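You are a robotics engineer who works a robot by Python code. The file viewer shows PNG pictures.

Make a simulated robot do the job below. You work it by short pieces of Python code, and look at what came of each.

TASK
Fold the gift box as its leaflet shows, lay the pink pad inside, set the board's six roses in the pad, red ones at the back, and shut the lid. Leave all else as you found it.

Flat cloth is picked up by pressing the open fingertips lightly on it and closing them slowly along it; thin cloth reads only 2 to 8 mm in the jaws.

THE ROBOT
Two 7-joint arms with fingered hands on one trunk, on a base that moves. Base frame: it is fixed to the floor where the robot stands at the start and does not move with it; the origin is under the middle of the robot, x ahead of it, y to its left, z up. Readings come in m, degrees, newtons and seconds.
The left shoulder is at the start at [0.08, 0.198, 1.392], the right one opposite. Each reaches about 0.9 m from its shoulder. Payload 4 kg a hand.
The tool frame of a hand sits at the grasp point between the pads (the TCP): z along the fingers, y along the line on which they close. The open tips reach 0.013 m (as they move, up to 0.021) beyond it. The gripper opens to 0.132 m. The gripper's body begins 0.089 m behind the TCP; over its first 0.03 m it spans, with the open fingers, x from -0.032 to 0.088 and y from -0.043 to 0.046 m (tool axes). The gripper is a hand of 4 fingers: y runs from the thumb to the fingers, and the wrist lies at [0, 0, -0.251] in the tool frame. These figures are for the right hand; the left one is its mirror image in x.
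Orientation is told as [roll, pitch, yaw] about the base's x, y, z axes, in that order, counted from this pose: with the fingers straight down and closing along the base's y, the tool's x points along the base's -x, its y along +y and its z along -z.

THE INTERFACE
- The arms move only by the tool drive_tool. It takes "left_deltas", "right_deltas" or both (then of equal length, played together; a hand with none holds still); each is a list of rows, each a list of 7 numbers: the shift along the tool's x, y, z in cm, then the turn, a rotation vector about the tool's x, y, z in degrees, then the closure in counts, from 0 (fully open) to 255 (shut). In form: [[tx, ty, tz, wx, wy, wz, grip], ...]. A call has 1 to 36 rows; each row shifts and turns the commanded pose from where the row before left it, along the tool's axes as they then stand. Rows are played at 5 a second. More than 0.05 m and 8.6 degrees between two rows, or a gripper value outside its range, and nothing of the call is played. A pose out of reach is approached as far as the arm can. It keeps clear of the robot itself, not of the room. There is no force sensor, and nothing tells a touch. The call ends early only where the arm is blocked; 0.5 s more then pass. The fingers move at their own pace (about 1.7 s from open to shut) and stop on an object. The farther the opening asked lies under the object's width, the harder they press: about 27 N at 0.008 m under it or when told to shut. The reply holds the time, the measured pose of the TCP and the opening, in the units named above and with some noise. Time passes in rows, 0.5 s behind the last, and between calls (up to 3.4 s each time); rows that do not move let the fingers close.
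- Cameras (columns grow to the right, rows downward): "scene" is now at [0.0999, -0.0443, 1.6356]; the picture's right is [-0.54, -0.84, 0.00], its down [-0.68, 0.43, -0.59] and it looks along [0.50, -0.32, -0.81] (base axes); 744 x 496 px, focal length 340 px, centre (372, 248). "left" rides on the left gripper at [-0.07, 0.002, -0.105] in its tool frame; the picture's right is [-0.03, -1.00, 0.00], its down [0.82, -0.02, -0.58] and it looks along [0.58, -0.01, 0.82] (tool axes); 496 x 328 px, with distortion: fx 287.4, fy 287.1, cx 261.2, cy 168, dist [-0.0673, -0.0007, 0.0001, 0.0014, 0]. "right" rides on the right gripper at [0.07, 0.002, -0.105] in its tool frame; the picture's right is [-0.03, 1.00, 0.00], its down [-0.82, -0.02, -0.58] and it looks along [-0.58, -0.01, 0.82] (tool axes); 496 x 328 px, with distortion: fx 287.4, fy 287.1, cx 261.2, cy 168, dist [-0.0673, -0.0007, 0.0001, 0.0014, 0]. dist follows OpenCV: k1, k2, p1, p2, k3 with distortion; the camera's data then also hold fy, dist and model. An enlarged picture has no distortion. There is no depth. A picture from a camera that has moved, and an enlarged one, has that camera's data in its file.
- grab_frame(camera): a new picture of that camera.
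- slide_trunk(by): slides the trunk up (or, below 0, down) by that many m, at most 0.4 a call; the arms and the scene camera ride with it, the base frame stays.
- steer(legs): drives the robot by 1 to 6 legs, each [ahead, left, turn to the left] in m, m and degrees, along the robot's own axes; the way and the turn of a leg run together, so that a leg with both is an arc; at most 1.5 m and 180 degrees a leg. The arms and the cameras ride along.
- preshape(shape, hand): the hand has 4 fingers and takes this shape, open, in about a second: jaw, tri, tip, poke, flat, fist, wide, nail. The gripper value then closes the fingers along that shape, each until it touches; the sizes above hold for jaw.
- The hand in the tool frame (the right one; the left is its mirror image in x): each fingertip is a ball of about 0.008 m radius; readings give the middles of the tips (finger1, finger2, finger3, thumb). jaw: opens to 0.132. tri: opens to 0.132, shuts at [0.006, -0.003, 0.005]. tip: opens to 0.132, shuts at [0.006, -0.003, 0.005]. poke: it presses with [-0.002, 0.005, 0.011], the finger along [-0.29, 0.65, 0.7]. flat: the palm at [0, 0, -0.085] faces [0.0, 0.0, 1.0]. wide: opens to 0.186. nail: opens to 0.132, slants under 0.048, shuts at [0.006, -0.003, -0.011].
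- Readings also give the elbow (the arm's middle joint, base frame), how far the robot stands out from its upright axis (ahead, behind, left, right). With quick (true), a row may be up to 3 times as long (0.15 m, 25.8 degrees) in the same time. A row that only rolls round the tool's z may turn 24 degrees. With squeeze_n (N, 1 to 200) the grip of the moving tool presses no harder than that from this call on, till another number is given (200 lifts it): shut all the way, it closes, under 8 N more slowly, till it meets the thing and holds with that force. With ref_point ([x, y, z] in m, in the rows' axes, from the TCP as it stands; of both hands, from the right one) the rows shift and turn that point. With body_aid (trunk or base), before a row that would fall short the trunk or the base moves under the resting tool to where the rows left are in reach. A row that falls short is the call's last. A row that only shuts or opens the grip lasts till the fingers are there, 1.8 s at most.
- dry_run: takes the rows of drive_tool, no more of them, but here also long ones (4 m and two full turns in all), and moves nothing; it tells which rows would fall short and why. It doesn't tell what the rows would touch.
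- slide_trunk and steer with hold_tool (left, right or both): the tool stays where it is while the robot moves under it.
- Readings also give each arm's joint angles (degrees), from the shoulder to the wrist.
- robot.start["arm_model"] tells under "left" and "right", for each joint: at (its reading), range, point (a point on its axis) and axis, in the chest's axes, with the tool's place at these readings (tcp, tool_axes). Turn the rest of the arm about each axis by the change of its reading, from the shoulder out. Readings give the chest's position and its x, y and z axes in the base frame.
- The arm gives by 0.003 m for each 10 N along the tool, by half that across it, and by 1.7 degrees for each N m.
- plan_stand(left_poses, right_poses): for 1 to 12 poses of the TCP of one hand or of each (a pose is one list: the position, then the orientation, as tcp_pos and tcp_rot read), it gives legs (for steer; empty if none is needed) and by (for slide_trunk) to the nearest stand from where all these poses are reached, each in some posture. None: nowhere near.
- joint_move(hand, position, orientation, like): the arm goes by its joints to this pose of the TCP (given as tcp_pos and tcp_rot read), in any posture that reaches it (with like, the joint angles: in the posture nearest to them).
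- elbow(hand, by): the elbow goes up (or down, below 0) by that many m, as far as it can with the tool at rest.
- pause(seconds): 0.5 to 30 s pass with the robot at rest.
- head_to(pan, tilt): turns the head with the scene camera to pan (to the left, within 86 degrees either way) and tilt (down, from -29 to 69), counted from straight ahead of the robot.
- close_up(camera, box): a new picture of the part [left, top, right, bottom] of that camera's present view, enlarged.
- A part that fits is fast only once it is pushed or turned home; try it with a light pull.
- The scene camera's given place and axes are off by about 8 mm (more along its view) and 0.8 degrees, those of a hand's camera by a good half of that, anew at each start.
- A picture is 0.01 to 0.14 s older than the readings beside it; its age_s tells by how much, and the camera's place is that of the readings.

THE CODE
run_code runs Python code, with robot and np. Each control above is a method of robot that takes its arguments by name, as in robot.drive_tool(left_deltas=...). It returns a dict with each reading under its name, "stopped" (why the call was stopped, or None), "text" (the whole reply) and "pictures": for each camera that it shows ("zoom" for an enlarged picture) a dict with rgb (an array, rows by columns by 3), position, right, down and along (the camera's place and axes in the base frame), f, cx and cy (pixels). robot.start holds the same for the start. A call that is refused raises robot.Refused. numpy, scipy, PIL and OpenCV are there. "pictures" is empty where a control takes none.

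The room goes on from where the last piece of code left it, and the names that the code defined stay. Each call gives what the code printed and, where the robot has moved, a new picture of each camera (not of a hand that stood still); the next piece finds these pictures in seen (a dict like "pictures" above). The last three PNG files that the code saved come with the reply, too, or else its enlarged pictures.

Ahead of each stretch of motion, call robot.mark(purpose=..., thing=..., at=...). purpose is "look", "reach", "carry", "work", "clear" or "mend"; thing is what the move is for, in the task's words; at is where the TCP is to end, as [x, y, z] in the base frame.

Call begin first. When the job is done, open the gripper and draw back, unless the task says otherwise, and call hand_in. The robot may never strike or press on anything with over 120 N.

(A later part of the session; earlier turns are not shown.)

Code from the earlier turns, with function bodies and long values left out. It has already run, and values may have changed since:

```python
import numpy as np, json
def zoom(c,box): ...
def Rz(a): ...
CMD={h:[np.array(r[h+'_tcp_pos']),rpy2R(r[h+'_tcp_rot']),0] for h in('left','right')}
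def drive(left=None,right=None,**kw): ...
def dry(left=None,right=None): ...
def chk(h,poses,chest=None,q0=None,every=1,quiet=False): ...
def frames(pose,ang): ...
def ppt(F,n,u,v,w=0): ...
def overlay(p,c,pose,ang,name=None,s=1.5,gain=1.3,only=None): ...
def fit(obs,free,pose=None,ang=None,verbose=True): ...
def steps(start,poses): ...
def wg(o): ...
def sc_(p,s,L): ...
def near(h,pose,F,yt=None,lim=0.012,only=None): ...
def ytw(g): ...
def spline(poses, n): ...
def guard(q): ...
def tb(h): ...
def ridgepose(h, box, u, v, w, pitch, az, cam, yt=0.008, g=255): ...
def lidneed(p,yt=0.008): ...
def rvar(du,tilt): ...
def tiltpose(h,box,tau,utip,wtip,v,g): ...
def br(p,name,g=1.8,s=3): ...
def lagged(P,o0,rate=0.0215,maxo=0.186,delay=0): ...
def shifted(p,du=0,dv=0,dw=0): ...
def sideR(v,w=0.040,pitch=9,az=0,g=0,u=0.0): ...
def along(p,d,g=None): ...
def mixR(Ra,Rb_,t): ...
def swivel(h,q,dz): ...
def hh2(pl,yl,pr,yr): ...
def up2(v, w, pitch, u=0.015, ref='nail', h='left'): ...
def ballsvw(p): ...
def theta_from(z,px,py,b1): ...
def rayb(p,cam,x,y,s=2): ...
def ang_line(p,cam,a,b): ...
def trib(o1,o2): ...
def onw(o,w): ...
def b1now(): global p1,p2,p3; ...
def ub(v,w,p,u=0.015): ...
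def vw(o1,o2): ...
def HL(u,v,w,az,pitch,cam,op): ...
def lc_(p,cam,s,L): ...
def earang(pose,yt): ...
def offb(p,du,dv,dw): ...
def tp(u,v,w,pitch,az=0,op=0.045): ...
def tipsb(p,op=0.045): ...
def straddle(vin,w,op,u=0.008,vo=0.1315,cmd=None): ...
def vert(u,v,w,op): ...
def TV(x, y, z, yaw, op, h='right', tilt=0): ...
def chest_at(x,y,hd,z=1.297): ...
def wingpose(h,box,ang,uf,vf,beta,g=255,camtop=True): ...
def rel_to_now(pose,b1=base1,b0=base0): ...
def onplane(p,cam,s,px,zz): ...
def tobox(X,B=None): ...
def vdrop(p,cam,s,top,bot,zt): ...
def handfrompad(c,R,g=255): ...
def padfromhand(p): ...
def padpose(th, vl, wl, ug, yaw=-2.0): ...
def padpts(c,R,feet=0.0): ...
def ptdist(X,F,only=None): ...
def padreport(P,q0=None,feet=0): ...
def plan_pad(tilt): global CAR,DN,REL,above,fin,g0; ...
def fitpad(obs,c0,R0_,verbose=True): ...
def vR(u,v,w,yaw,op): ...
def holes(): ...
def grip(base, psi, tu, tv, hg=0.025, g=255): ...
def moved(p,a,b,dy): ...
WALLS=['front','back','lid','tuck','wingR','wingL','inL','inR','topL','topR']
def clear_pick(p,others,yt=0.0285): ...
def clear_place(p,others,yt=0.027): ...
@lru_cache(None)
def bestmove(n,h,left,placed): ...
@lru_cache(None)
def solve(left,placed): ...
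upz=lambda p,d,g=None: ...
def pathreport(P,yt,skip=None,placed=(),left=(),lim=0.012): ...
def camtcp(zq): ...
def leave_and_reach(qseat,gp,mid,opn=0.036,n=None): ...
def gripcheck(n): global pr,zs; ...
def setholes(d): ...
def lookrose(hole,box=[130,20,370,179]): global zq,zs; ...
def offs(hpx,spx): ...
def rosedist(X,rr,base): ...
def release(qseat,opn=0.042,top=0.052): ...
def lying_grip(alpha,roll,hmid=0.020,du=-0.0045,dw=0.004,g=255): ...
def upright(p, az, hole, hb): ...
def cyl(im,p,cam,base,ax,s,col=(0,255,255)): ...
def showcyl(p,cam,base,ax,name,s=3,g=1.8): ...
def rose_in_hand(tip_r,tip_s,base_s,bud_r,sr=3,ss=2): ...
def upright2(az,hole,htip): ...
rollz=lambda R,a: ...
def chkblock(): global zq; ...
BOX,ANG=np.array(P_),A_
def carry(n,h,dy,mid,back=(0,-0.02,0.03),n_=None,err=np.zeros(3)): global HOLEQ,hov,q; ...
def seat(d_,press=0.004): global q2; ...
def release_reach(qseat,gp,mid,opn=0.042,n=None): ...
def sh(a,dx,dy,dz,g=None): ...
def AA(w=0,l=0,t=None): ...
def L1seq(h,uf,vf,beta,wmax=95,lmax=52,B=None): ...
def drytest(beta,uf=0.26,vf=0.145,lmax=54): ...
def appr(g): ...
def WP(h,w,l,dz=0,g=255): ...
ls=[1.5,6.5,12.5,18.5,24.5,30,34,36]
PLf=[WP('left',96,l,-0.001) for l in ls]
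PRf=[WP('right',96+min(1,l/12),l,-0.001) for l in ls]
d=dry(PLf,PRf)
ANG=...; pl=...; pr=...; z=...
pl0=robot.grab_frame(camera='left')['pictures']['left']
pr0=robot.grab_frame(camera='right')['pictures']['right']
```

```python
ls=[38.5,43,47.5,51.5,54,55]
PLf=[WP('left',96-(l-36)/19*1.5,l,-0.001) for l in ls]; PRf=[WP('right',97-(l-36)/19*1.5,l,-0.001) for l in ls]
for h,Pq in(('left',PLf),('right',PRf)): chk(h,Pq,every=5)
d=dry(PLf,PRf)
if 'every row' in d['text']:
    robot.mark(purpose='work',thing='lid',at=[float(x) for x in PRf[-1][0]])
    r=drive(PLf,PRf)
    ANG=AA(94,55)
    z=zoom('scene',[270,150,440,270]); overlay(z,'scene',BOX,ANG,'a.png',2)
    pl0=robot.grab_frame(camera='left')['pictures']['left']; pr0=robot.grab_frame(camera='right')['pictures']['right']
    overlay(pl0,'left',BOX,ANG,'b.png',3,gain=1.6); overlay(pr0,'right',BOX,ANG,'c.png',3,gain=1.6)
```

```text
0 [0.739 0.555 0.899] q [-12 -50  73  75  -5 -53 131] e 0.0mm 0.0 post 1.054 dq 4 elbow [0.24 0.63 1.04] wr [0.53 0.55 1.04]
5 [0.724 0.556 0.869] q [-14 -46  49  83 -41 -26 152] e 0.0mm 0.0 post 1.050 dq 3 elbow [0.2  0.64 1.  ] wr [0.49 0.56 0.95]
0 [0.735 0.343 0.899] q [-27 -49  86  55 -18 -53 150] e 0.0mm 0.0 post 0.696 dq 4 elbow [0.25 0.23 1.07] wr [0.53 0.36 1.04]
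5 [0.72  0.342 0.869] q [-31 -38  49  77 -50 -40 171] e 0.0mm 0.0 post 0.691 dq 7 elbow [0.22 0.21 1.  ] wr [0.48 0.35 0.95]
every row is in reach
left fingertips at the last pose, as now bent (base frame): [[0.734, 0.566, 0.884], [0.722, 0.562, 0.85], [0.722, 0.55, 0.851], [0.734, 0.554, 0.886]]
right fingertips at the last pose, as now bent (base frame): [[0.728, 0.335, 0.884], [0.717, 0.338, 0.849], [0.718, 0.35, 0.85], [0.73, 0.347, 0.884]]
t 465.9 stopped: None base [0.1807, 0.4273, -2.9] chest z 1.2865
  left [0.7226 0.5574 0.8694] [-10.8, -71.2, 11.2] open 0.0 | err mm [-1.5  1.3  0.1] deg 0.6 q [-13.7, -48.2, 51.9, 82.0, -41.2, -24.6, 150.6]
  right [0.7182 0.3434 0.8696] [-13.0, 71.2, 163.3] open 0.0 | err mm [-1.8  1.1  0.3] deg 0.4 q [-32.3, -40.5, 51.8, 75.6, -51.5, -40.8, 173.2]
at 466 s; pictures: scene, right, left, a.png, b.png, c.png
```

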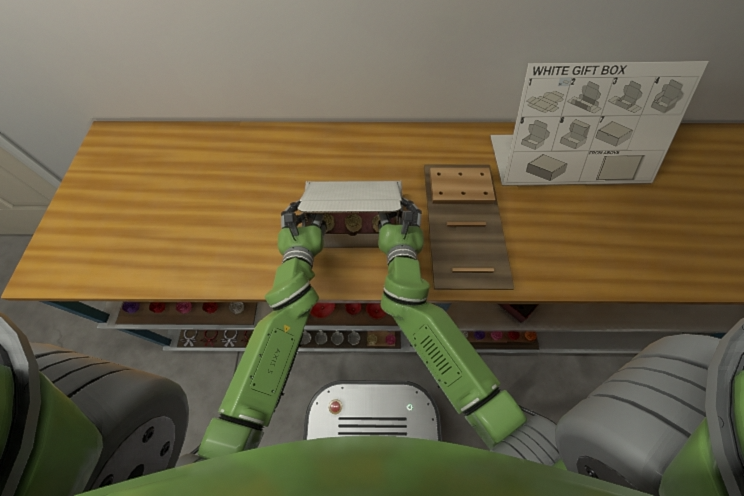

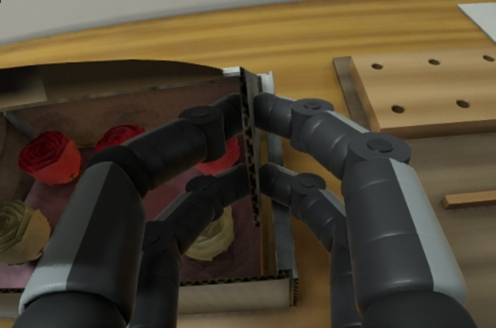

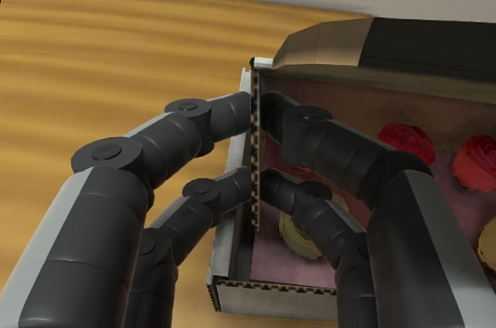

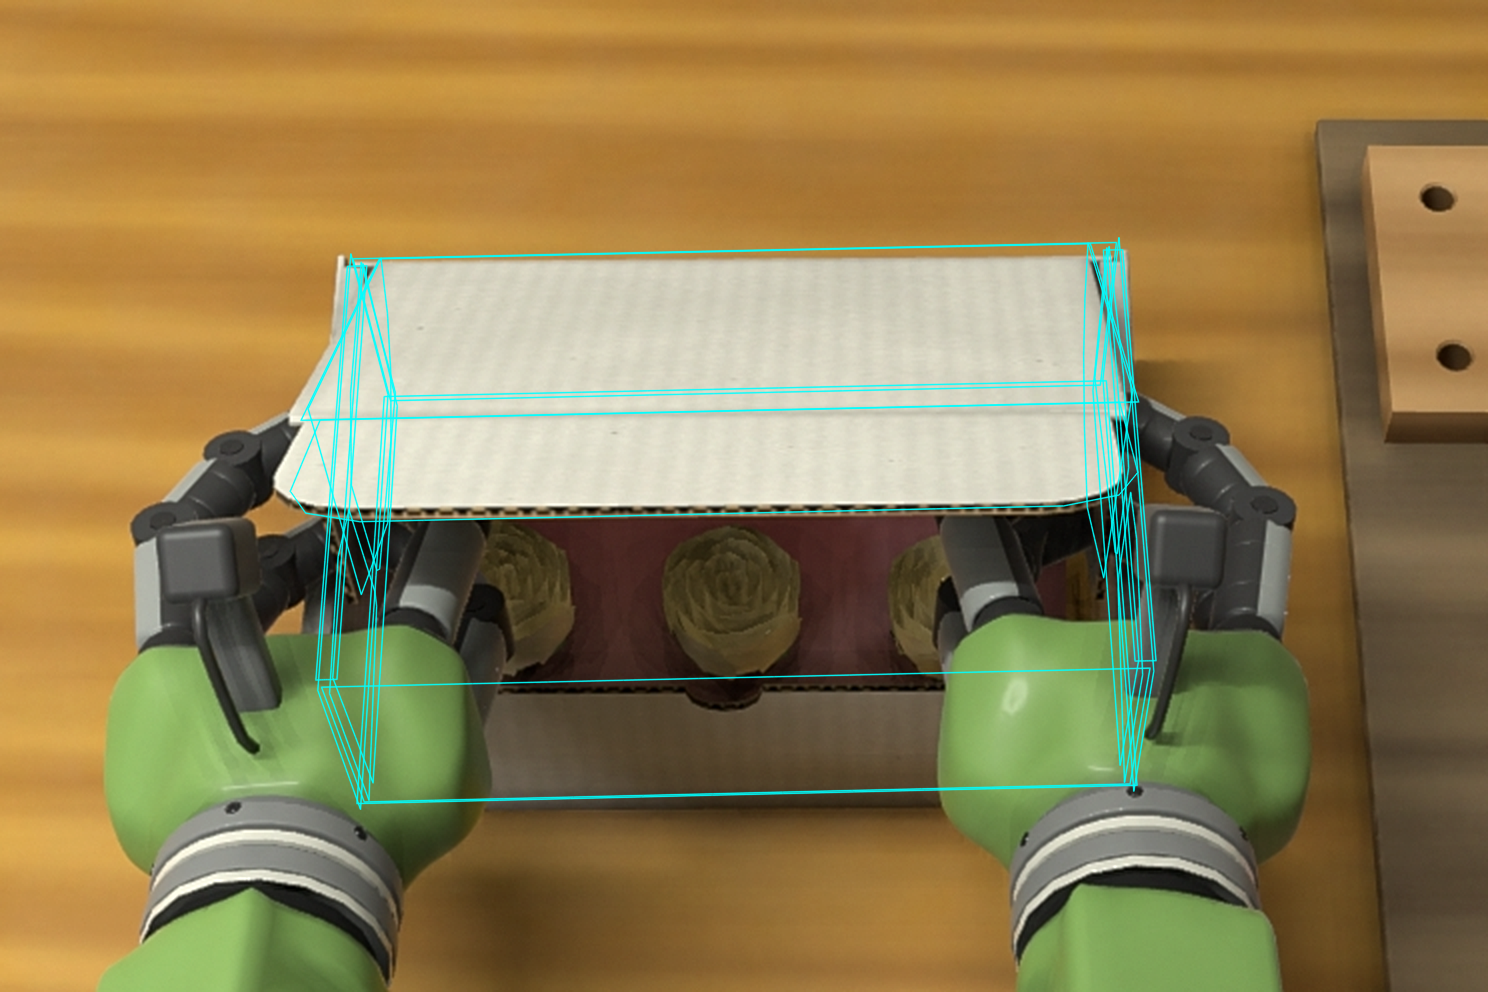

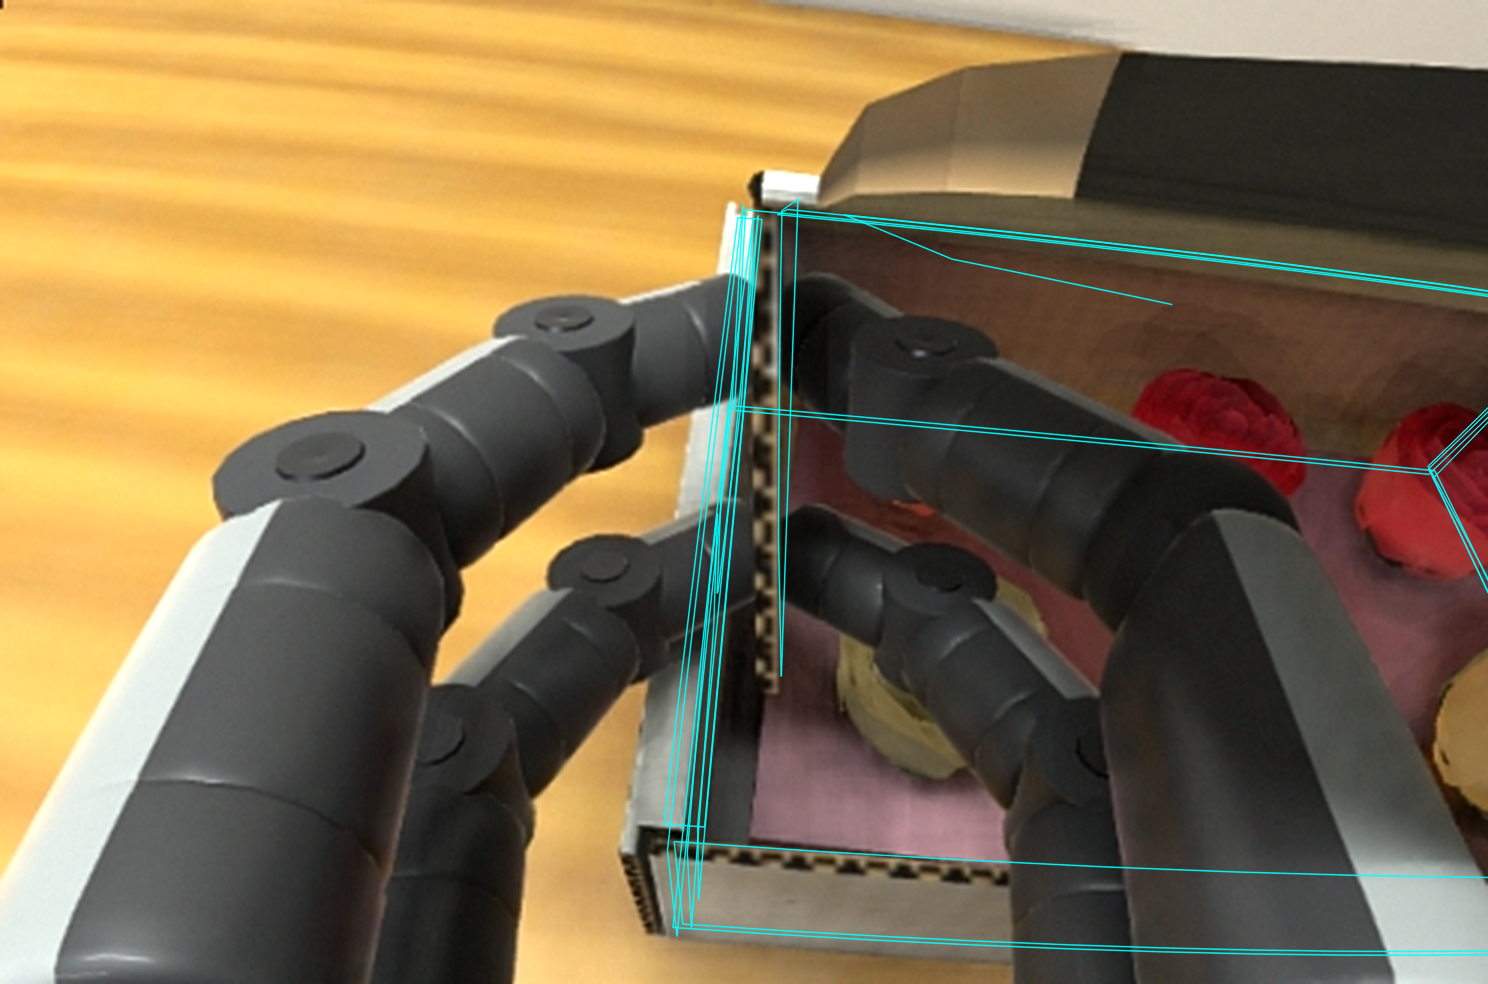

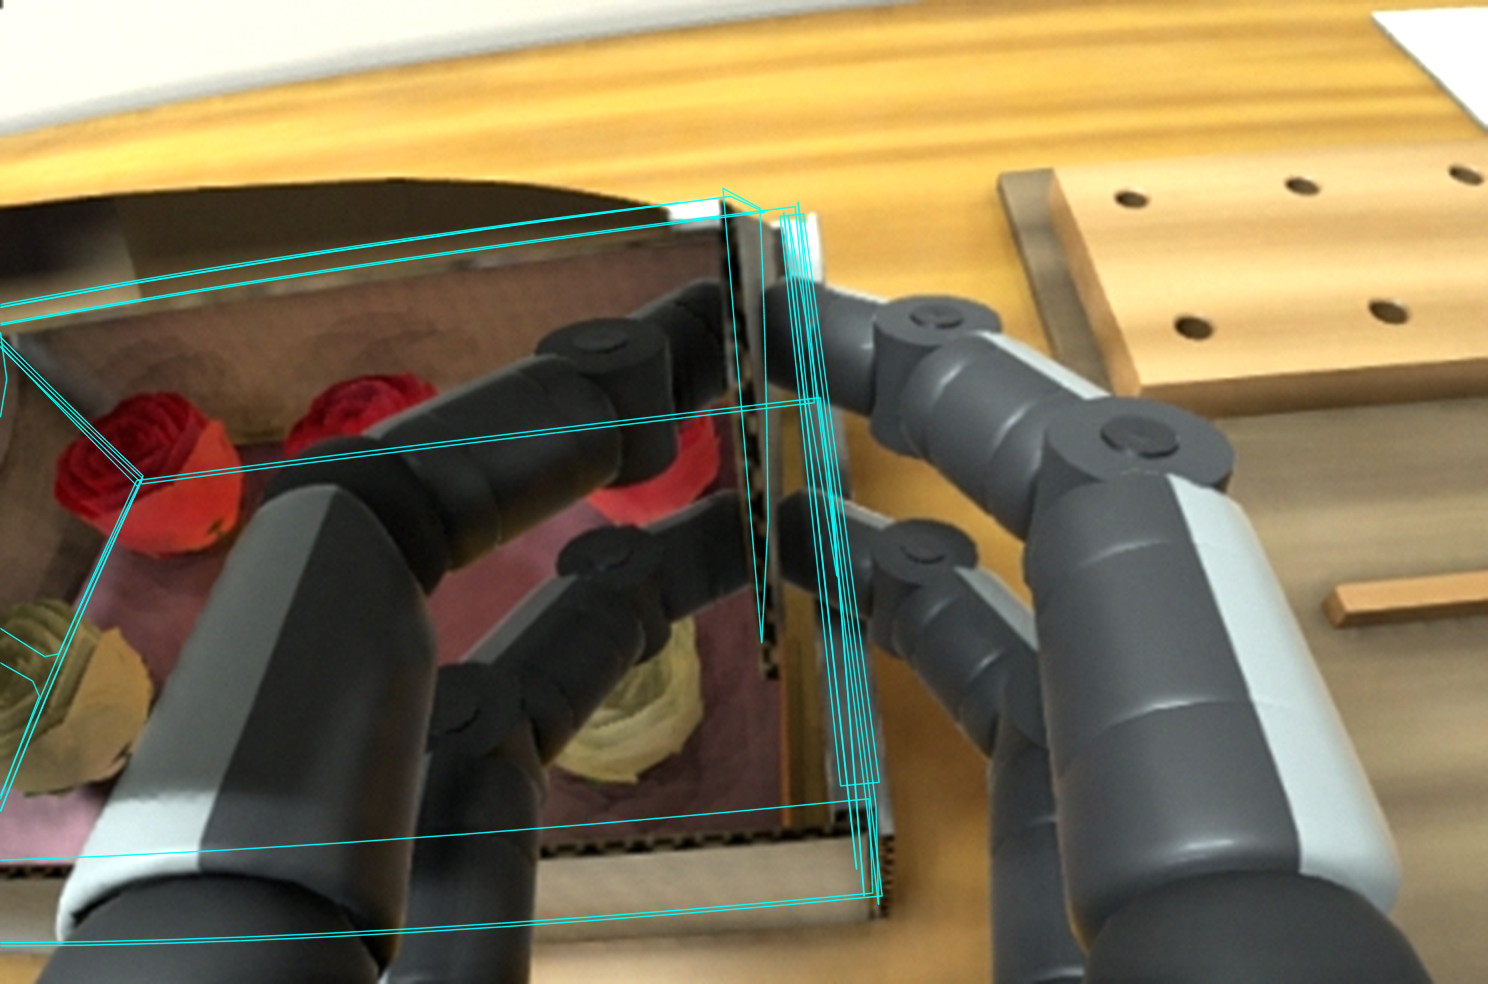

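```python
BOXW=np.array(BOX,float).copy()
obs=sc_(z,2,[((341,258),'sideL',(0.0775,0.194)),((1127,252),'sideR',(0.0775,-0.194)),((291,419),'lid',(0.298,0.11)),((1129,414),'lid',(0.298,-0.11)),
 ((500,513),'tuck',(0.366,0.085),(0.366,-0.085)),((900,510),'tuck',(0.366,0.085),(0.366,-0.085)),((520,692),'front',(-0.149,0.118),(-0.149,-0.118)),((920,688),'front',(-0.149,0.118),(-0.149,-0.118)),
 ((500,808),'base',(-0.077,0.12),(-0.077,-0.12)),((920,806),'base',(-0.077,0.12),(-0.077,-0.12))])
B1,A1=fit(obs,['x','y','yaw','lid','tuck'],BOX,ANG)
B2,A2=fit(obs,['x','y','yaw','lid','tuck','z','pitch'],BOX,ANG)
overlay(z,'scene',B1,A1,'a.png',2,gain=1.0)
```

```text
{'x': np.float64(752.2), 'y': np.float64(450.2), 'yaw': np.float64(-2.2), 'lid': np.float64(54.9), 'tuck': np.float64(0.1)} res mm [ 1.6  0.1 -1.5 -0.6 -0.2  0.   0.3 -0.   0.  -0.   0.  -0.3 -0.5 -0.2]
{'x': np.float64(750.8), 'y': np.float64(450.1), 'yaw': np.float64(-2.2), 'lid': np.float64(55.2), 'tuck': np.float64(-0.0), 'z': np.float64(763.9), 'pitch': np.float64(0.2)} res mm [ 1.5 -0.1 -1.2 -0.6 -0.5 -0.1  0.5  0.   0.  -0.   0.2 -0.1 -0.7 -0.4]
at 466 s; pictures: a.png
```

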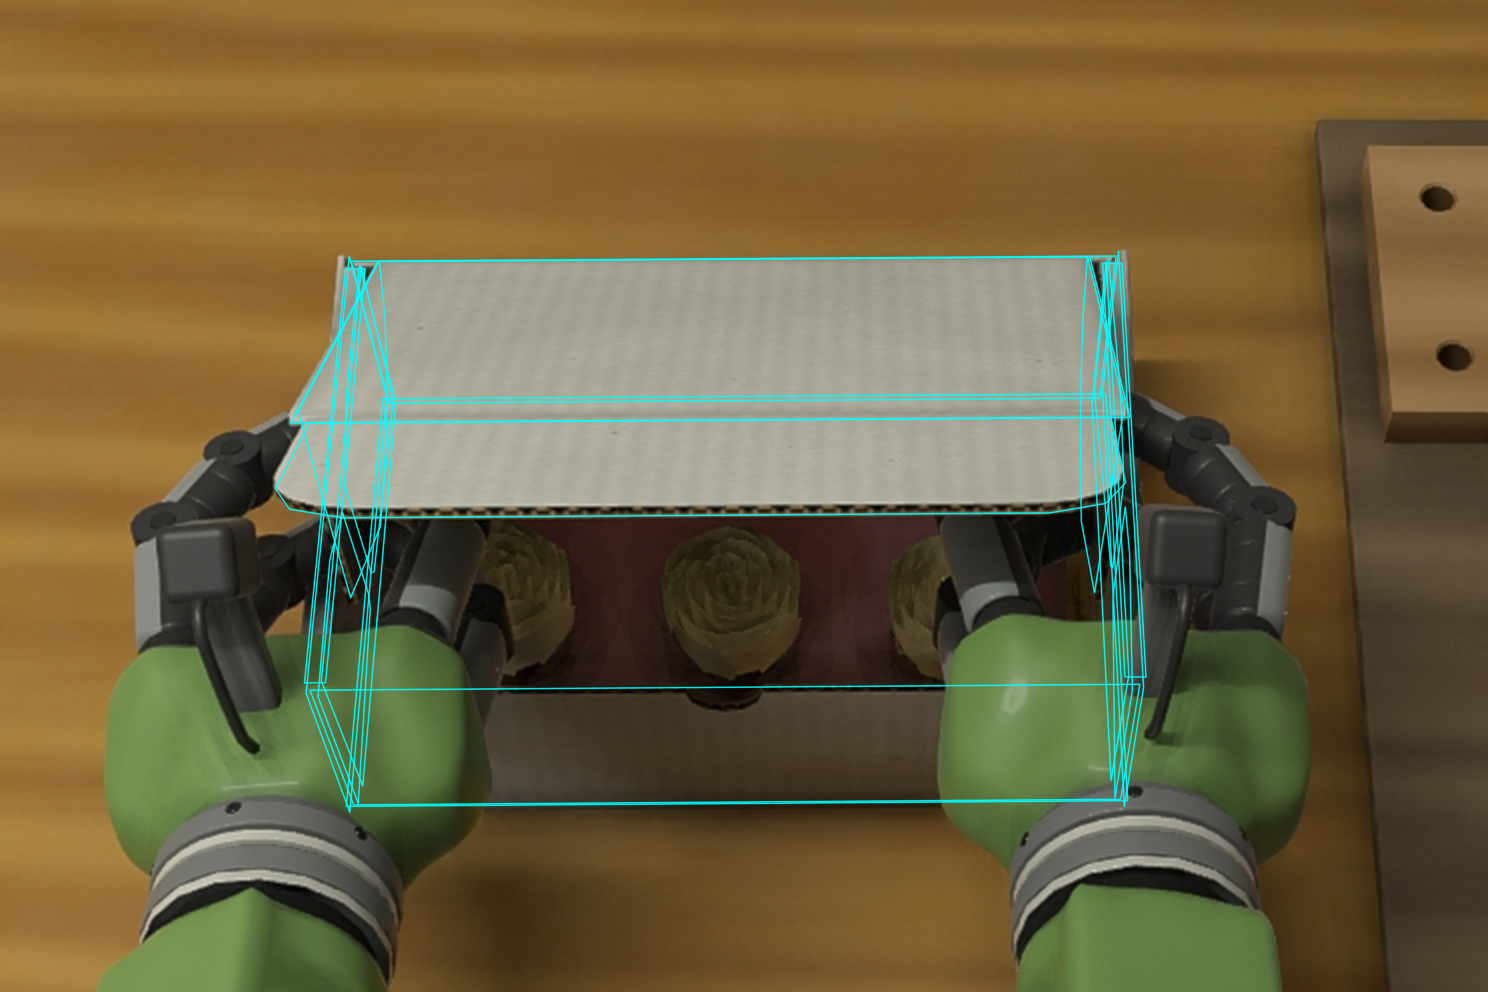

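```python
BOX=np.array(B1,float); ANG=dict(A1); ANG['wingL']=ANG['wingR']=90; Rb_=Rz(BOX[3]); F=frames(BOX,ANG)
def tuckpose(lid,phi,a,p,v=0.0,gap=0.0,B=None,yt=0.0065):
    B=BOX if B is None else B; A=dict(ANG); A['lid']=lid; A['tuck']=phi; R,t=frames(B,A)['tuck']; Rb=Rz(B[3])
    ball=R@np.array([0.298+a,v,-0.002-0.008-gap])+t
    pr_=np.radians(p); zz=Rb@np.array([np.sin(pr_),0,-np.cos(pr_)]); x=Rb@np.array([0,1.,0]); nd=Rb@np.array([-np.cos(pr_),0,-np.sin(pr_)])
    return [ball-0.0045*zz-yt*nd,np.stack([x,np.cross(zz,x),zz],1),255]
def bp(u,v,w): return BOX[:3]+Rb_@np.array([u,v,w])
t0=tuckpose(54.9,0,0.053,5,gap=0.003); print('t0',tobox(t0[0]))
c0=[CMD['right'][0],CMD['right'][1],wg(0.026)]; print('now',tobox(c0[0]))
k1=along(c0,-0.04); k2=[along(c0,-0.062)[0]+Rb_@np.array([0,-0.04,0.008]),mixR(c0[1],t0[1],0.08),wg(0.02)]
k3=[bp(-0.118,-0.165,0.185),mixR(c0[1],t0[1],0.45),255]; k4=[bp(-0.103,-0.10,0.235),mixR(c0[1],t0[1],0.8),255]; k5=upz(t0,0.018)
PA=[c0,along(c0,-0.008),along(c0,-0.022),k1]+spline([k1,k2,k3,k4,k5],None)+[upz(t0,0.007),upz(t0,0.001),t0]
steps(CMD['right'],PA); o=chk('right',PA,quiet=True)
for i,a in enumerate(PA):
    y=ytw(a[2]); print(i,np.round(tobox(a[0]),3),np.round(o[i][0]).astype(int),'e%.1f g%.2f'%(o[i][1]*1000,guard(o[i][0])),{k:v[0] for k,v in near('right',a,F,y,0.02,WALLS).items()},'hh %.3f'%hh2(CMD['left'],0.007,a,y)[0],'wr',np.round(o[i][6][5],2))
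d=dry(None,PA)
```

```text
t0 [-0.0739  0.      0.2047]
now [-0.0282 -0.109   0.1074]
max step cm 4.0 deg 6.6
0 [-0.028 -0.109  0.107] [-31 -39  49  77 -49 -40 171] e0.0 g-0.32 {'lid': 3, 'tuck': 5, 'topR': 7, 'inR': 11, 'wingR': 9} hh 0.081 wr [0.48 0.35 0.95]
1 [-0.036 -0.109  0.11 ] [-32 -39  48  80 -49 -42 171] e0.0 g-0.34 {'lid': 5, 'tuck': 11, 'topR': 9, 'inR': 13, 'wingR': 9} hh 0.081 wr [0.47 0.35 0.95]
2 [-0.049 -0.109  0.114] [-34 -39  44  86 -47 -44 171] e0.0 g-0.35 {'lid': 9, 'tuck': 13, 'topR': 13, 'inR': 16, 'wingR': 9} hh 0.082 wr [0.46 0.36 0.96]
3 [-0.066 -0.109  0.12 ] [-36 -38  37  94 -46 -48 171] e0.0 g-0.37 {'lid': 15, 'tuck': 15, 'topR': 19, 'wingR': 13} hh 0.084 wr [0.44 0.36 0.96]
4 [-0.083 -0.143  0.131] [-27 -49  43  99 -32 -39 147] e0.0 g-0.34 {} hh 0.135 wr [0.43 0.31 0.99]
5 [-0.092 -0.152  0.141] [-21 -55  48 101 -16 -38 126] e0.0 g-0.30 {} hh 0.159 wr [0.43 0.29 1.01]
6 [-0.1   -0.156  0.149] [-17 -58  52 103   0 -42 107] e0.0 g-0.25 {} hh 0.166 wr [0.43 0.27 1.03]
7 [-0.106 -0.16   0.157] [-13 -60  55 105  12 -49  94] e0.0 g-0.19 {} hh 0.172 wr [0.43 0.26 1.05]
8 [-0.112 -0.162  0.165] [ -9 -61  58 106  22 -58  85] e0.0 g-0.14 {} hh 0.177 wr [0.43 0.25 1.07]
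9 [-0.115 -0.164  0.172] [ -7 -61  62 106  29 -67  79] e0.0 g-0.10 {} hh 0.182 wr [0.44 0.24 1.09]
10 [-0.118 -0.165  0.18 ] [ -5 -60  66 105  34 -77  76] e0.0 g-0.08 {} hh 0.186 wr [0.45 0.24 1.11]
11 [-0.118 -0.165  0.188] [ -4 -59  71 102  38 -87  75] e0.0 g-0.06 {} hh 0.188 wr [0.47 0.23 1.13]
12 [-0.117 -0.16   0.198] [ -5 -58  77  98  41 -96  75] e0.0 g-0.07 {} hh 0.188 wr [0.48 0.24 1.16]
13 [-0.115 -0.152  0.209] [  -7  -55   82   93   44 -105   77] e0.0 g-0.10 {} hh 0.183 wr [0.5  0.25 1.18]
14 [-0.112 -0.14   0.22 ] [ -10  -52   88   86   47 -114   79] e0.0 g-0.13 {} hh 0.176 wr [0.52 0.26 1.2 ]
15 [-0.109 -0.126  0.229] [ -13  -48   93   78   49 -121   81] e0.0 g-0.17 {} hh 0.166 wr [0.54 0.28 1.22]
16 [-0.105 -0.11   0.234] [ -16  -40   94   70   52 -130   84] e0.0 g-0.18 {} hh 0.153 wr [0.56 0.3  1.23]
17 [-0.101 -0.092  0.235] [ -20  -33   94   62   54 -136   86] e0.0 g-0.18 {} hh 0.138 wr [0.58 0.33 1.24]
18 [-0.094 -0.067  0.233] [ -24  -23   93   52   55 -141   87] e0.0 g-0.16 {'tuck': 18} hh 0.116 wr [0.61 0.36 1.24]
19 [-0.084 -0.035  0.229] [ -28  -12   89   42   56 -144   88] e0.0 g-0.09 {'tuck': 16} hh 0.090 wr [0.63 0.41 1.24]
20 [-0.074 -0.     0.223] [ -32    2   82   33   55 -145   88] e0.0 g0.01 {'tuck': 16} hh 0.063 wr [0.66 0.45 1.23]
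21 [-0.074  0.     0.212] [ -32    1   80   34   54 -144   87] e0.0 g0.01 {'tuck': 7} hh 0.057 wr [0.66 0.45 1.22]
22 [-0.074  0.     0.206] [ -32    1   79   35   53 -143   86] e0.0 g0.01 {'tuck': 3} hh 0.054 wr [0.66 0.45 1.22]
23 [-0.074  0.     0.205] [ -32    1   79   35   53 -142   86] e0.0 g0.01 {'tuck': 2} hh 0.053 wr [0.66 0.45 1.22]
every row is in reach
right fingertips at the last pose, as now bent (base frame): [[0.685, 0.472, 0.962], [0.684, 0.436, 0.962], [0.672, 0.436, 0.961], [0.673, 0.472, 0.959]]
at 466 s; pictures: scene
```

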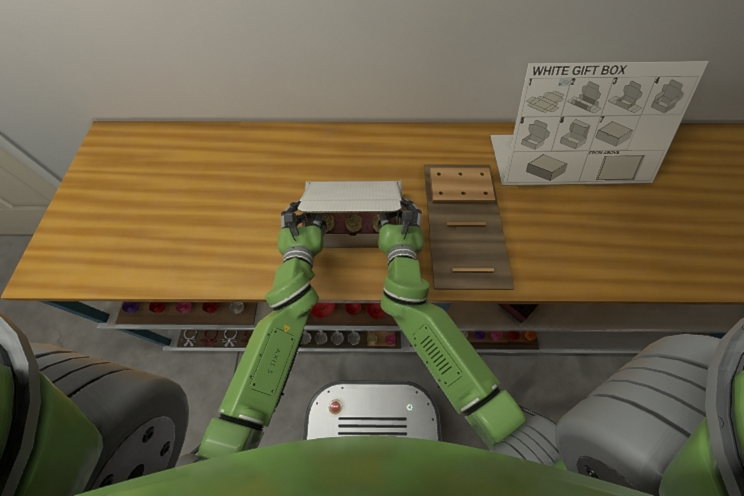

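```python
k2=[bp(-0.078,-0.148,0.130),mixR(c0[1],t0[1],0.10),wg(0.02)]
k3=[bp(-0.074,-0.16,0.188),mixR(c0[1],t0[1],0.48),255]; k4=[bp(-0.076,-0.10,0.236),mixR(c0[1],t0[1],0.82),255]
PA=[c0,along(c0,-0.008),along(c0,-0.022),k1]+spline([k1,k2,k3,k4,k5],None)+[upz(t0,0.007),upz(t0,0.001),t0]
def rep(h,P,other,oy,q0=None,Fs=None,lim=0.02,every=1):
    o=chk(h,P,quiet=True,q0=q0)
    for i,a in enumerate(P):
        if i%every and i!=len(P)-1: continue
        y=min(ytw(a[2]),0.101); Fi=F if Fs is None else Fs[i]
        hh=hh2(other,oy,a,y)[0] if h=='right' else hh2(a,y,other,oy)[0]
        print(i,np.round(tobox(a[0]),3),np.round(o[i][0]).astype(int),'e%.1f g%.2f'%(o[i][1]*1000,guard(o[i][0])),{k:v[0] for k,v in near(h,a,Fi,y,lim,WALLS+['sideL','sideR']).items()},'hh %.3f'%hh,'wr',np.round(o[i][6][5],2))
    return o
steps(CMD['right'],PA); oA=rep('right',PA,CMD['left'],0.007)
print('LEFT')
l0=[CMD['left'][0],CMD['left'][1],wg(0.026)]; lg=list(HL(0,0.092,0.042,0,40,0,0.186)); l1=along(l0,-0.04)
m2=[bp(-0.075,0.155,0.128),mixR(l0[1],lg[1],0.10),wg(0.03)]; m3=[bp(-0.04,0.195,0.125),mixR(l0[1],lg[1],0.55),wg(0.11)]; m4=along(lg,-0.075)
PB=[l0,along(l0,-0.008),along(l0,-0.022),l1]+spline([l1,m2,m3,m4],None)+[along(lg,d) for d in(-0.045,-0.02,-0.005,0)]
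steps(CMD['left'],PB); oB=rep('left',PB,t0,0.007)
```

```text
max step cm 4.0 deg 6.6
0 [-0.028 -0.109  0.107] [-31 -39  49  77 -49 -40 171] e0.0 g-0.32 {'lid': 3, 'tuck': 5, 'sideR': 8, 'topR': 7, 'inR': 11, 'wingR': 9} hh 0.081 wr [0.48 0.35 0.95]
1 [-0.036 -0.109  0.11 ] [-32 -39  48  80 -49 -42 171] e0.0 g-0.34 {'lid': 5, 'tuck': 11, 'sideR': 10, 'topR': 9, 'inR': 13, 'wingR': 9} hh 0.081 wr [0.47 0.35 0.95]
2 [-0.049 -0.109  0.114] [-34 -39  44  86 -47 -44 171] e0.0 g-0.35 {'lid': 9, 'tuck': 13, 'sideR': 14, 'topR': 13, 'inR': 16, 'wingR': 9} hh 0.082 wr [0.46 0.36 0.96]
3 [-0.066 -0.109  0.12 ] [-36 -38  37  94 -46 -48 171] e0.0 g-0.37 {'lid': 15, 'tuck': 15, 'sideR': 19, 'topR': 19, 'wingR': 13} hh 0.084 wr [0.44 0.36 0.96]
4 [-0.075 -0.137  0.126] [-27 -47  42  97 -33 -39 148] e0.0 g-0.33 {'lid': 19, 'wingR': 14} hh 0.128 wr [0.44 0.31 0.98]
5 [-0.078 -0.149  0.132] [-21 -51  48  98 -15 -37 124] e0.0 g-0.28 {} hh 0.154 wr [0.44 0.29 1.  ]
6 [-0.077 -0.153  0.14 ] [-16 -53  52  99   1 -42 106] e0.0 g-0.22 {} hh 0.163 wr [0.45 0.27 1.02]
7 [-0.077 -0.155  0.149] [-12 -53  55  99  13 -50  93] e0.0 g-0.17 {'tuck': 19} hh 0.168 wr [0.46 0.26 1.04]
8 [-0.076 -0.157  0.158] [ -9 -53  59  99  22 -59  85] e0.0 g-0.13 {'tuck': 18} hh 0.172 wr [0.47 0.25 1.07]
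9 [-0.075 -0.159  0.168] [ -7 -52  63  98  29 -69  81] e0.0 g-0.09 {'tuck': 19} hh 0.177 wr [0.48 0.24 1.09]
10 [-0.074 -0.16   0.177] [ -5 -51  67  96  34 -79  78] e0.0 g-0.07 {} hh 0.181 wr [0.5  0.24 1.11]
11 [-0.074 -0.16   0.187] [ -5 -49  71  93  38 -89  76] e0.0 g-0.06 {} hh 0.186 wr [0.51 0.24 1.13]
12 [-0.074 -0.158  0.196] [ -5 -47  76  89  42 -98  76] e0.0 g-0.06 {} hh 0.188 wr [0.53 0.24 1.15]
13 [-0.074 -0.152  0.207] [  -6  -44   80   84   45 -106   77] e0.0 g-0.07 {} hh 0.187 wr [0.54 0.24 1.18]
14 [-0.075 -0.143  0.218] [  -8  -41   85   78   48 -115   78] e0.0 g-0.09 {} hh 0.182 wr [0.56 0.26 1.2 ]
15 [-0.075 -0.13   0.227] [ -11  -37   89   71   50 -122   80] e0.0 g-0.11 {} hh 0.174 wr [0.57 0.27 1.22]
16 [-0.076 -0.115  0.234] [ -14  -32   92   64   52 -129   81] e0.0 g-0.13 {} hh 0.163 wr [0.59 0.3  1.23]
17 [-0.076 -0.099  0.236] [ -17  -27   93   56   54 -134   83] e0.0 g-0.13 {} hh 0.149 wr [0.61 0.32 1.24]
18 [-0.076 -0.074  0.234] [ -22  -19   93   48   55 -139   84] e0.0 g-0.12 {} hh 0.127 wr [0.62 0.36 1.24]
19 [-0.075 -0.04   0.23 ] [ -27  -10   89   39   55 -142   86] e0.0 g-0.08 {'tuck': 20} hh 0.096 wr [0.64 0.4  1.24]
20 [-0.074  0.     0.223] [ -32    1   83   31   54 -144   87] e0.0 g0.01 {'tuck': 16} hh 0.063 wr [0.66 0.45 1.23]
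21 [-0.074  0.     0.212] [ -32    1   81   32   53 -142   86] e0.0 g0.01 {'tuck': 7} hh 0.057 wr [0.66 0.45 1.22]
22 [-0.074  0.     0.206] [ -32    0   80   33   52 -141   85] e0.0 g0.00 {'tuck': 3} hh 0.054 wr [0.66 0.45 1.22]
23 [-0.074  0.     0.205] [ -32    0   80   33   52 -141   85] e0.0 g0.00 {'tuck': 2} hh 0.053 wr [0.66 0.45 1.22]
LEFT
max step cm 4.0 deg 6.4
0 [-0.032  0.105  0.107] [-14 -47  51  81 -42 -26 152] e0.0 g-0.18 {'lid': 5, 'tuck': 4, 'sideL': 6, 'topL': 6, 'inL': 9, 'wingL': 5} hh 0.053 wr [0.49 0.56 0.95]
1 [-0.04   0.105  0.11 ] [-15 -48  51  83 -42 -26 153] e0.0 g-0.19 {'lid': 8, 'tuck': 11, 'sideL': 9, 'topL': 8, 'inL': 11, 'wingL': 4} hh 0.051 wr [0.48 0.56 0.95]
2 [-0.053  0.104  0.114] [-16 -51  51  86 -43 -27 155] e0.0 g-0.21 {'lid': 12, 'tuck': 15, 'sideL': 13, 'topL': 12, 'inL': 15, 'wingL': 4} hh 0.048 wr [0.46 0.55 0.96]
3 [-0.07   0.103  0.12 ] [-18 -54  50  90 -45 -29 158] e0.0 g-0.24 {'lid': 17, 'tuck': 17, 'sideL': 19, 'topL': 18, 'inL': 20, 'wingL': 12} hh 0.047 wr [0.45 0.55 0.96]
4 [-0.074  0.143  0.127] [  1 -50  39 101  17 -23  87] e0.0 g0.02 {'lid': 19, 'wingL': 15} hh 0.079 wr [0.45 0.62 0.97]
5 [-0.075  0.16   0.128] [ 14 -45  32 106  51 -38  56] e0.0 g0.17 {} hh 0.098 wr [0.45 0.66 0.98]
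6 [-0.073  0.17   0.128] [ 22 -41  32 105  65 -53  48] e0.0 g0.25 {} hh 0.107 wr [0.46 0.69 0.98]
7 [-0.068  0.178  0.128] [ 28 -37  33 102  73 -66  45] e0.0 g0.28 {} hh 0.113 wr [0.48 0.72 0.99]
8 [-0.062  0.185  0.127] [ 31 -32  34  97  79 -77  44] e0.0 g0.28 {} hh 0.118 wr [0.5  0.75 0.99]
9 [-0.055  0.19   0.127] [ 33 -27  35  93  84 -87  45] e0.0 g0.25 {} hh 0.121 wr [0.52 0.77 1.  ]
10 [-0.048  0.193  0.126] [ 34 -21  36  87  88 -96  45] e0.0 g0.21 {} hh 0.122 wr [0.54 0.79 1.  ]
11 [-0.042  0.195  0.125] [  34  -16   36   82   91 -104   46] e0.0 g0.16 {} hh 0.123 wr [0.57 0.81 1.01]
12 [-0.036  0.195  0.124] [  34  -11   36   77   94 -111   46] e0.0 g0.10 {} hh 0.124 wr [0.59 0.82 1.01]
13 [-0.03   0.192  0.121] [  33   -5   36   71   97 -117   46] e0.0 g0.05 {} hh 0.125 wr [0.62 0.82 1.02]
14 [-0.024  0.187  0.117] [  31    0   35   65   99 -122   45] e0.0 g0.00 {} hh 0.128 wr [0.65 0.83 1.02]
15 [-0.018  0.181  0.111] [  29    6   33   60  100 -127   44] e0.0 g-0.05 {} hh 0.132 wr [0.68 0.83 1.02]
16 [-0.012  0.172  0.105] [  27   12   31   54  100 -131   43] e0.0 g-0.09 {} hh 0.135 wr [0.71 0.82 1.02]
17 [-0.006  0.162  0.098] [  24   18   27   48  100 -133   40] e0.0 g-0.13 {} hh 0.133 wr [0.74 0.81 1.02]
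18 [-0.     0.149  0.09 ] [  22   25   23   42   98 -135   36] e0.0 g-0.16 {} hh 0.132 wr [0.77 0.79 1.01]
19 [-0.     0.126  0.071] [  19   25   20   43   95 -129   33] e0.0 g-0.14 {} hh 0.127 wr [0.76 0.77 0.99]
20 [-0.     0.107  0.055] [  17   25   18   44   92 -125   30] e0.0 g-0.12 {'front': 14, 'back': 14, 'lid': 14, 'sideL': 14, 'topL': 16, 'inL': 18, 'wingL': 17} hh 0.114 wr [0.76 0.75 0.98]
21 [-0.     0.096  0.045] [  16   25   17   44   90 -122   28] e0.0 g-0.12 {'front': 7, 'back': 6, 'lid': 7, 'sideL': 6, 'topL': 8, 'inL': 9, 'wingL': 8} hh 0.107 wr [0.76 0.74 0.97]
22 [-0.     0.092  0.042] [  16   25   16   44   90 -121   27] e0.0 g-0.11 {'front': 4, 'back': 3, 'lid': 3, 'sideL': 5, 'topL': 5, 'inL': 6, 'wingL': 5} hh 0.105 wr [0.76 0.73 0.97]
at 466 s; pictures: none, as the robot has not moved
```

```python
lg=list(HL(0,0.099,0.047,0,42,0,0.186))
print(near('left',lg,F,0.101,0.02,WALLS+['sideL'])); print(near('left',lg,F,0.085,0.02,WALLS+['sideL']))
l1=along(l0,-0.038)
m2=[bp(-0.066,0.158,0.127),mixR(l0[1],lg[1],0.04),wg(0.02)]; m3=[bp(-0.012,0.19,0.125),mixR(l0[1],lg[1],0.35),wg(0.04)]; m3b=[bp(0.006,0.185,0.118),mixR(l0[1],lg[1],0.7),wg(0.13)]; m4=along(lg,-0.07)
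PB=[l0,along(l0,-0.008),along(l0,-0.022),l1]+spline([l1,m2,m3,m3b,m4],None)+[along(lg,d) for d in(-0.043,-0.02,-0.005,0)]
steps(CMD['left'],PB); oB=rep('left',PB,t0,0.007)
print('FOLD')
def foldpath(th0=54.9,a0=0.053,p0=5,p1=62,phi1=108):
    out=[];Fs=[];meta=[]
    for phi in np.r_[4,10,np.linspace(18,phi1,11)]:
        p=p0+(p1-p0)*phi/phi1; n=th0-0.5+phi-90; rel0=(th0-0.5-90)-p0; relc=n-p
        a=a0-0.008*np.radians(min(relc,0)-rel0); gap=0.013*np.sin(np.radians(max(relc,0)))
        out.append(tuckpose(th0,phi,a,p,gap=gap)); A=dict(ANG); A['lid']=th0; A['tuck']=phi; Fs.append(frames(BOX,A)); meta.append((th0,phi,a,p))
    for th,phi in((58,108),(61,107.5),(64,107),(67,106)):
        p=p1+(th-th0)*0.5; relc=th-0.5+phi-90-p; gap=0.013*np.sin(np.radians(max(relc,0)))
        out.append(tuckpose(th,phi,a,p,gap=gap)); A=dict(ANG); A['lid']=th; A['tuck']=phi; Fs.append(frames(BOX,A)); meta.append((th,phi,a,p))
    return out,Fs,meta
PC,FC,MC=foldpath(); steps(t0,PC); oC=rep('right',PC,lg,0.085,q0=oA[-1][0],Fs=FC)
for Fi,m in zip(FC,MC): print(np.round(m,3),np.round(tobox(ppt(Fi,'tuck',0.366,0,-0.001)),4),{k:v[0] for k,v in near('left',lg,Fi,0.085,0.02,['tuck','lid','wingL']).items()})
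```

```text
{'front': (9, (-18, -87, -43)), 'back': (8, (-18, 87, -43)), 'lid': (9, (-18, 95, -34)), 'sideL': (8, (-18, -87, -43)), 'topL': (10, (-18, -87, -43)), 'inL': (11, (-18, -87, -43)), 'wingL': (10, (-18, 87, -43))}
{'front': (-5, (-18, -82, -25)), 'back': (-5, (-18, 82, -25)), 'lid': (-5, (-18, 82, -25)), 'sideL': (-3, (18, -83, -17)), 'topL': (-1, (-18, -76, -35)), 'inL': (0, (-18, -76, -35)), 'wingL': (-2, (-18, 82, -25))}
max step cm 4.1 deg 6.4
0 [-0.032  0.105  0.107] [-14 -47  51  81 -42 -26 152] e0.0 g-0.18 {'lid': 5, 'tuck': 4, 'sideL': 6, 'topL': 6, 'inL': 9, 'wingL': 5} hh 0.053 wr [0.49 0.56 0.95]
1 [-0.04   0.105  0.11 ] [-15 -48  51  83 -42 -26 153] e0.0 g-0.19 {'lid': 8, 'tuck': 11, 'sideL': 9, 'topL': 8, 'inL': 11, 'wingL': 4} hh 0.051 wr [0.48 0.56 0.95]
2 [-0.053  0.104  0.114] [-16 -51  51  86 -43 -27 155] e0.0 g-0.21 {'lid': 12, 'tuck': 15, 'sideL': 13, 'topL': 12, 'inL': 15, 'wingL': 4} hh 0.048 wr [0.46 0.55 0.96]
3 [-0.068  0.103  0.119] [-17 -53  50  90 -45 -29 157] e0.0 g-0.24 {'front': 20, 'lid': 16, 'tuck': 16, 'sideL': 18, 'topL': 17, 'inL': 19, 'wingL': 11} hh 0.047 wr [0.45 0.55 0.96]
4 [-0.068  0.143  0.125] [ -3 -65  67  80 -16 -13 116] e0.0 g-0.05 {'lid': 17, 'tuck': 17, 'wingL': 11} hh 0.077 wr [0.45 0.6  0.97]
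5 [-0.064  0.163  0.127] [  7 -54  49  93  34 -24  69] e0.0 g0.10 {} hh 0.096 wr [0.46 0.64 0.97]
6 [-0.054  0.173  0.127] [ 16 -47  45  94  55 -38  52] e0.0 g0.20 {} hh 0.106 wr [0.47 0.67 0.98]
7 [-0.039  0.182  0.126] [ 22 -41  45  91  65 -51  46] e0.0 g0.25 {} hh 0.112 wr [0.5  0.7  0.98]
8 [-0.024  0.187  0.126] [ 25 -35  46  86  71 -62  44] e0.0 g0.25 {} hh 0.118 wr [0.52 0.73 0.99]
9 [-0.014  0.19   0.125] [ 27 -30  46  81  76 -72  43] e0.0 g0.23 {} hh 0.124 wr [0.55 0.75 0.99]
10 [-0.008  0.19   0.124] [ 29 -25  46  77  80 -81  42] e0.0 g0.20 {} hh 0.128 wr [0.57 0.77 1.  ]
11 [-0.003  0.19   0.124] [ 29 -20  46  72  83 -89  42] e0.0 g0.17 {} hh 0.131 wr [0.59 0.78 1.01]
12 [0.001 0.189 0.122] [ 30 -15  46  67  86 -96  41] e0.0 g0.12 {} hh 0.130 wr [0.61 0.8  1.01]
13 [0.004 0.188 0.121] [  30   -9   46   62   89 -103   41] e0.0 g0.08 {'wingL': 20} hh 0.127 wr [0.63 0.81 1.02]
14 [0.006 0.186 0.119] [  29   -4   45   57   91 -110   41] e0.0 g0.03 {'wingL': 18} hh 0.125 wr [0.66 0.81 1.02]
15 [0.006 0.184 0.117] [  28    1   43   52   93 -116   40] e0.0 g-0.01 {} hh 0.126 wr [0.68 0.82 1.02]
16 [0.006 0.178 0.113] [  27    7   42   47   94 -121   39] e0.0 g-0.05 {} hh 0.129 wr [0.7  0.82 1.03]
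17 [0.005 0.171 0.107] [  25   12   39   43   95 -125   38] e0.0 g-0.09 {} hh 0.131 wr [0.72 0.81 1.03]
18 [0.003 0.161 0.101] [  23   16   37   38   95 -129   36] e0.0 g-0.11 {} hh 0.131 wr [0.74 0.8  1.03]
19 [0.    0.151 0.094] [  21   21   34   34   94 -132   34] e0.0 g-0.13 {} hh 0.127 wr [0.77 0.79 1.02]
20 [0.    0.131 0.076] [  19   21   31   36   92 -128   31] e0.0 g-0.12 {} hh 0.126 wr [0.76 0.77 1.01]
21 [0.    0.114 0.06 ] [  17   21   29   36   89 -124   29] e0.0 g-0.10 {'front': 16, 'back': 16, 'lid': 16, 'sideL': 17, 'topL': 19, 'inL': 20, 'wingL': 19} hh 0.114 wr [0.76 0.75 0.99]
22 [0.    0.103 0.05 ] [  16   21   27   37   88 -121   27] e0.0 g-0.10 {'front': 11, 'back': 11, 'lid': 12, 'sideL': 11, 'topL': 12, 'inL': 14, 'wingL': 13} hh 0.107 wr [0.76 0.74 0.98]
23 [0.    0.099 0.047] [  16   21   27   37   87 -120   27] e0.0 g-0.10 {'front': 9, 'back': 8, 'lid': 9, 'sideL': 8, 'topL': 10, 'inL': 11, 'wingL': 10} hh 0.105 wr [0.76 0.74 0.98]
FOLD
max step cm 0.8 deg 4.8
0 [-0.078 -0.     0.2  ] [ -33   -3   80   37   49 -139   84] e0.0 g-0.03 {'tuck': -1} hh 0.105 wr [0.64 0.45 1.21]
1 [-0.082 -0.     0.195] [ -34   -7   80   43   45 -136   82] e0.0 g-0.07 {'tuck': -1} hh 0.106 wr [0.63 0.45 1.2 ]
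2 [-0.085 -0.     0.189] [ -35  -12   79   50   40 -132   80] e0.0 g-0.12 {'tuck': -1} hh 0.107 wr [0.6  0.46 1.19]
3 [-0.088 -0.     0.182] [ -37  -17   77   57   33 -126   78] e0.0 g-0.17 {'tuck': -1} hh 0.108 wr [0.58 0.46 1.18]
4 [-0.09  -0.     0.174] [ -39  -21   75   63   26 -120   75] e0.0 g-0.22 {'tuck': -1} hh 0.107 wr [0.56 0.46 1.17]
5 [-0.091 -0.     0.167] [ -41  -24   72   68   19 -114   73] e0.0 g-0.26 {'tuck': -1} hh 0.101 wr [0.54 0.46 1.15]
6 [-0.091 -0.     0.159] [ -43  -26   69   72   13 -107   72] e0.0 g-0.30 {'tuck': -1} hh 0.096 wr [0.52 0.46 1.13]
7 [-0.089  0.     0.152] [ -45  -28   66   75    6 -101   71] e0.0 g-0.33 {'tuck': -1} hh 0.091 wr [0.51 0.46 1.11]
8 [-0.086 -0.     0.145] [-46 -30  63  77  -1 -94  71] e0.0 g-0.36 {'tuck': 0} hh 0.086 wr [0.49 0.46 1.09]
9 [-0.083 -0.     0.139] [-48 -30  60  78  -9 -88  72] e0.0 g-0.37 {'tuck': 0} hh 0.081 wr [0.48 0.46 1.07]
10 [-0.079 -0.     0.134] [-49 -31  57  79 -16 -82  74] e0.0 g-0.38 {'tuck': 0} hh 0.077 wr [0.47 0.46 1.05]
11 [-0.075  0.     0.129] [-50 -31  53  79 -23 -76  77] e0.0 g-0.39 {'tuck': 0} hh 0.074 wr [0.47 0.46 1.03]
12 [-0.07   0.     0.125] [-51 -30  50  78 -31 -71  80] e0.0 g-0.38 {'tuck': -1} hh 0.069 wr [0.46 0.46 1.01]
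13 [-0.073  0.     0.117] [-51 -30  48  78 -35 -70  83] e0.0 g-0.39 {'tuck': -1} hh 0.065 wr [0.45 0.46 0.99]
14 [-0.075  0.     0.11 ] [-52 -29  47  77 -38 -68  86] e0.0 g-0.39 {'front': 20, 'lid': 20, 'tuck': -1} hh 0.061 wr [0.45 0.46 0.98]
15 [-0.077 -0.     0.102] [-53 -29  45  76 -42 -67  89] e0.0 g-0.39 {'front': 12, 'lid': 20, 'tuck': -1} hh 0.058 wr [0.44 0.46 0.96]
16 [-0.079 -0.     0.094] [-54 -28  43  76 -45 -66  92] e0.0 g-0.38 {'front': 5, 'lid': 19, 'tuck': -1} hh 0.056 wr [0.44 0.46 0.95]
[54.9    4.     0.053  7.111] [-0.1018  0.      0.1946] {'lid': -5, 'wingL': -2}
[54.9   10.     0.052 10.278] [-0.1052  0.      0.1884] {'lid': -5, 'wingL': -2}
[54.9   18.     0.052 14.5  ] [-0.1087  0.      0.1796] {'lid': -5, 'wingL': -2}
[54.9   27.     0.051 19.25 ] [-0.1111 -0.      0.1692] {'lid': -5, 'wingL': -2}
[54.9   36.     0.051 24.   ] [-0.1118 -0.      0.1585] {'lid': -5, 'wingL': -2}
[54.9  45.    0.05 28.75] [-0.1109  0.      0.1479] {'lid': -5, 'wingL': -2}
[54.9   54.     0.049 33.5  ] [-0.1083 -0.      0.1375] {'lid': -5, 'wingL': -2}
[54.9   63.     0.049 38.25 ] [-0.1042  0.      0.1277] {'lid': -5, 'wingL': -2}
[54.9   72.     0.048 43.   ] [-0.0985 -0.      0.1186] {'lid': -5, 'wingL': -2}
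[54.9   81.     0.048 47.75 ] [-0.0915 -0.      0.1106] {'lid': -5, 'wingL': -2}
[54.9   90.     0.047 52.5  ] [-0.0834 -0.      0.1037] {'lid': -5, 'tuck': 18, 'wingL': -2}
[54.9   99.     0.047 57.25 ] [-0.0742 -0.      0.0982] {'lid': -5, 'tuck': 14, 'wingL': -2}
[ 54.9   108.      0.047  62.   ] [-0.0643 -0.      0.0942] {'lid': -5, 'tuck': 14, 'wingL': -2}
[ 58.    108.      0.047  63.55 ] [-0.0653 -0.      0.0866] {'lid': -5, 'tuck': 9, 'wingL': -2}
[ 61.    107.5     0.047  65.05 ] [-0.0664 -0.      0.0792] {'lid': -5, 'tuck': 6, 'wingL': -2}
[ 64.    107.      0.047  66.55 ] [-0.0671  0.      0.0718] {'lid': -5, 'tuck': 4, 'wingL': -2}
[ 67.    106.      0.047  68.05 ] [-0.068  -0.      0.0645] {'lid': -5, 'tuck': 2, 'wingL': -2}
at 466 s; pictures: none, as the robot has not moved
```

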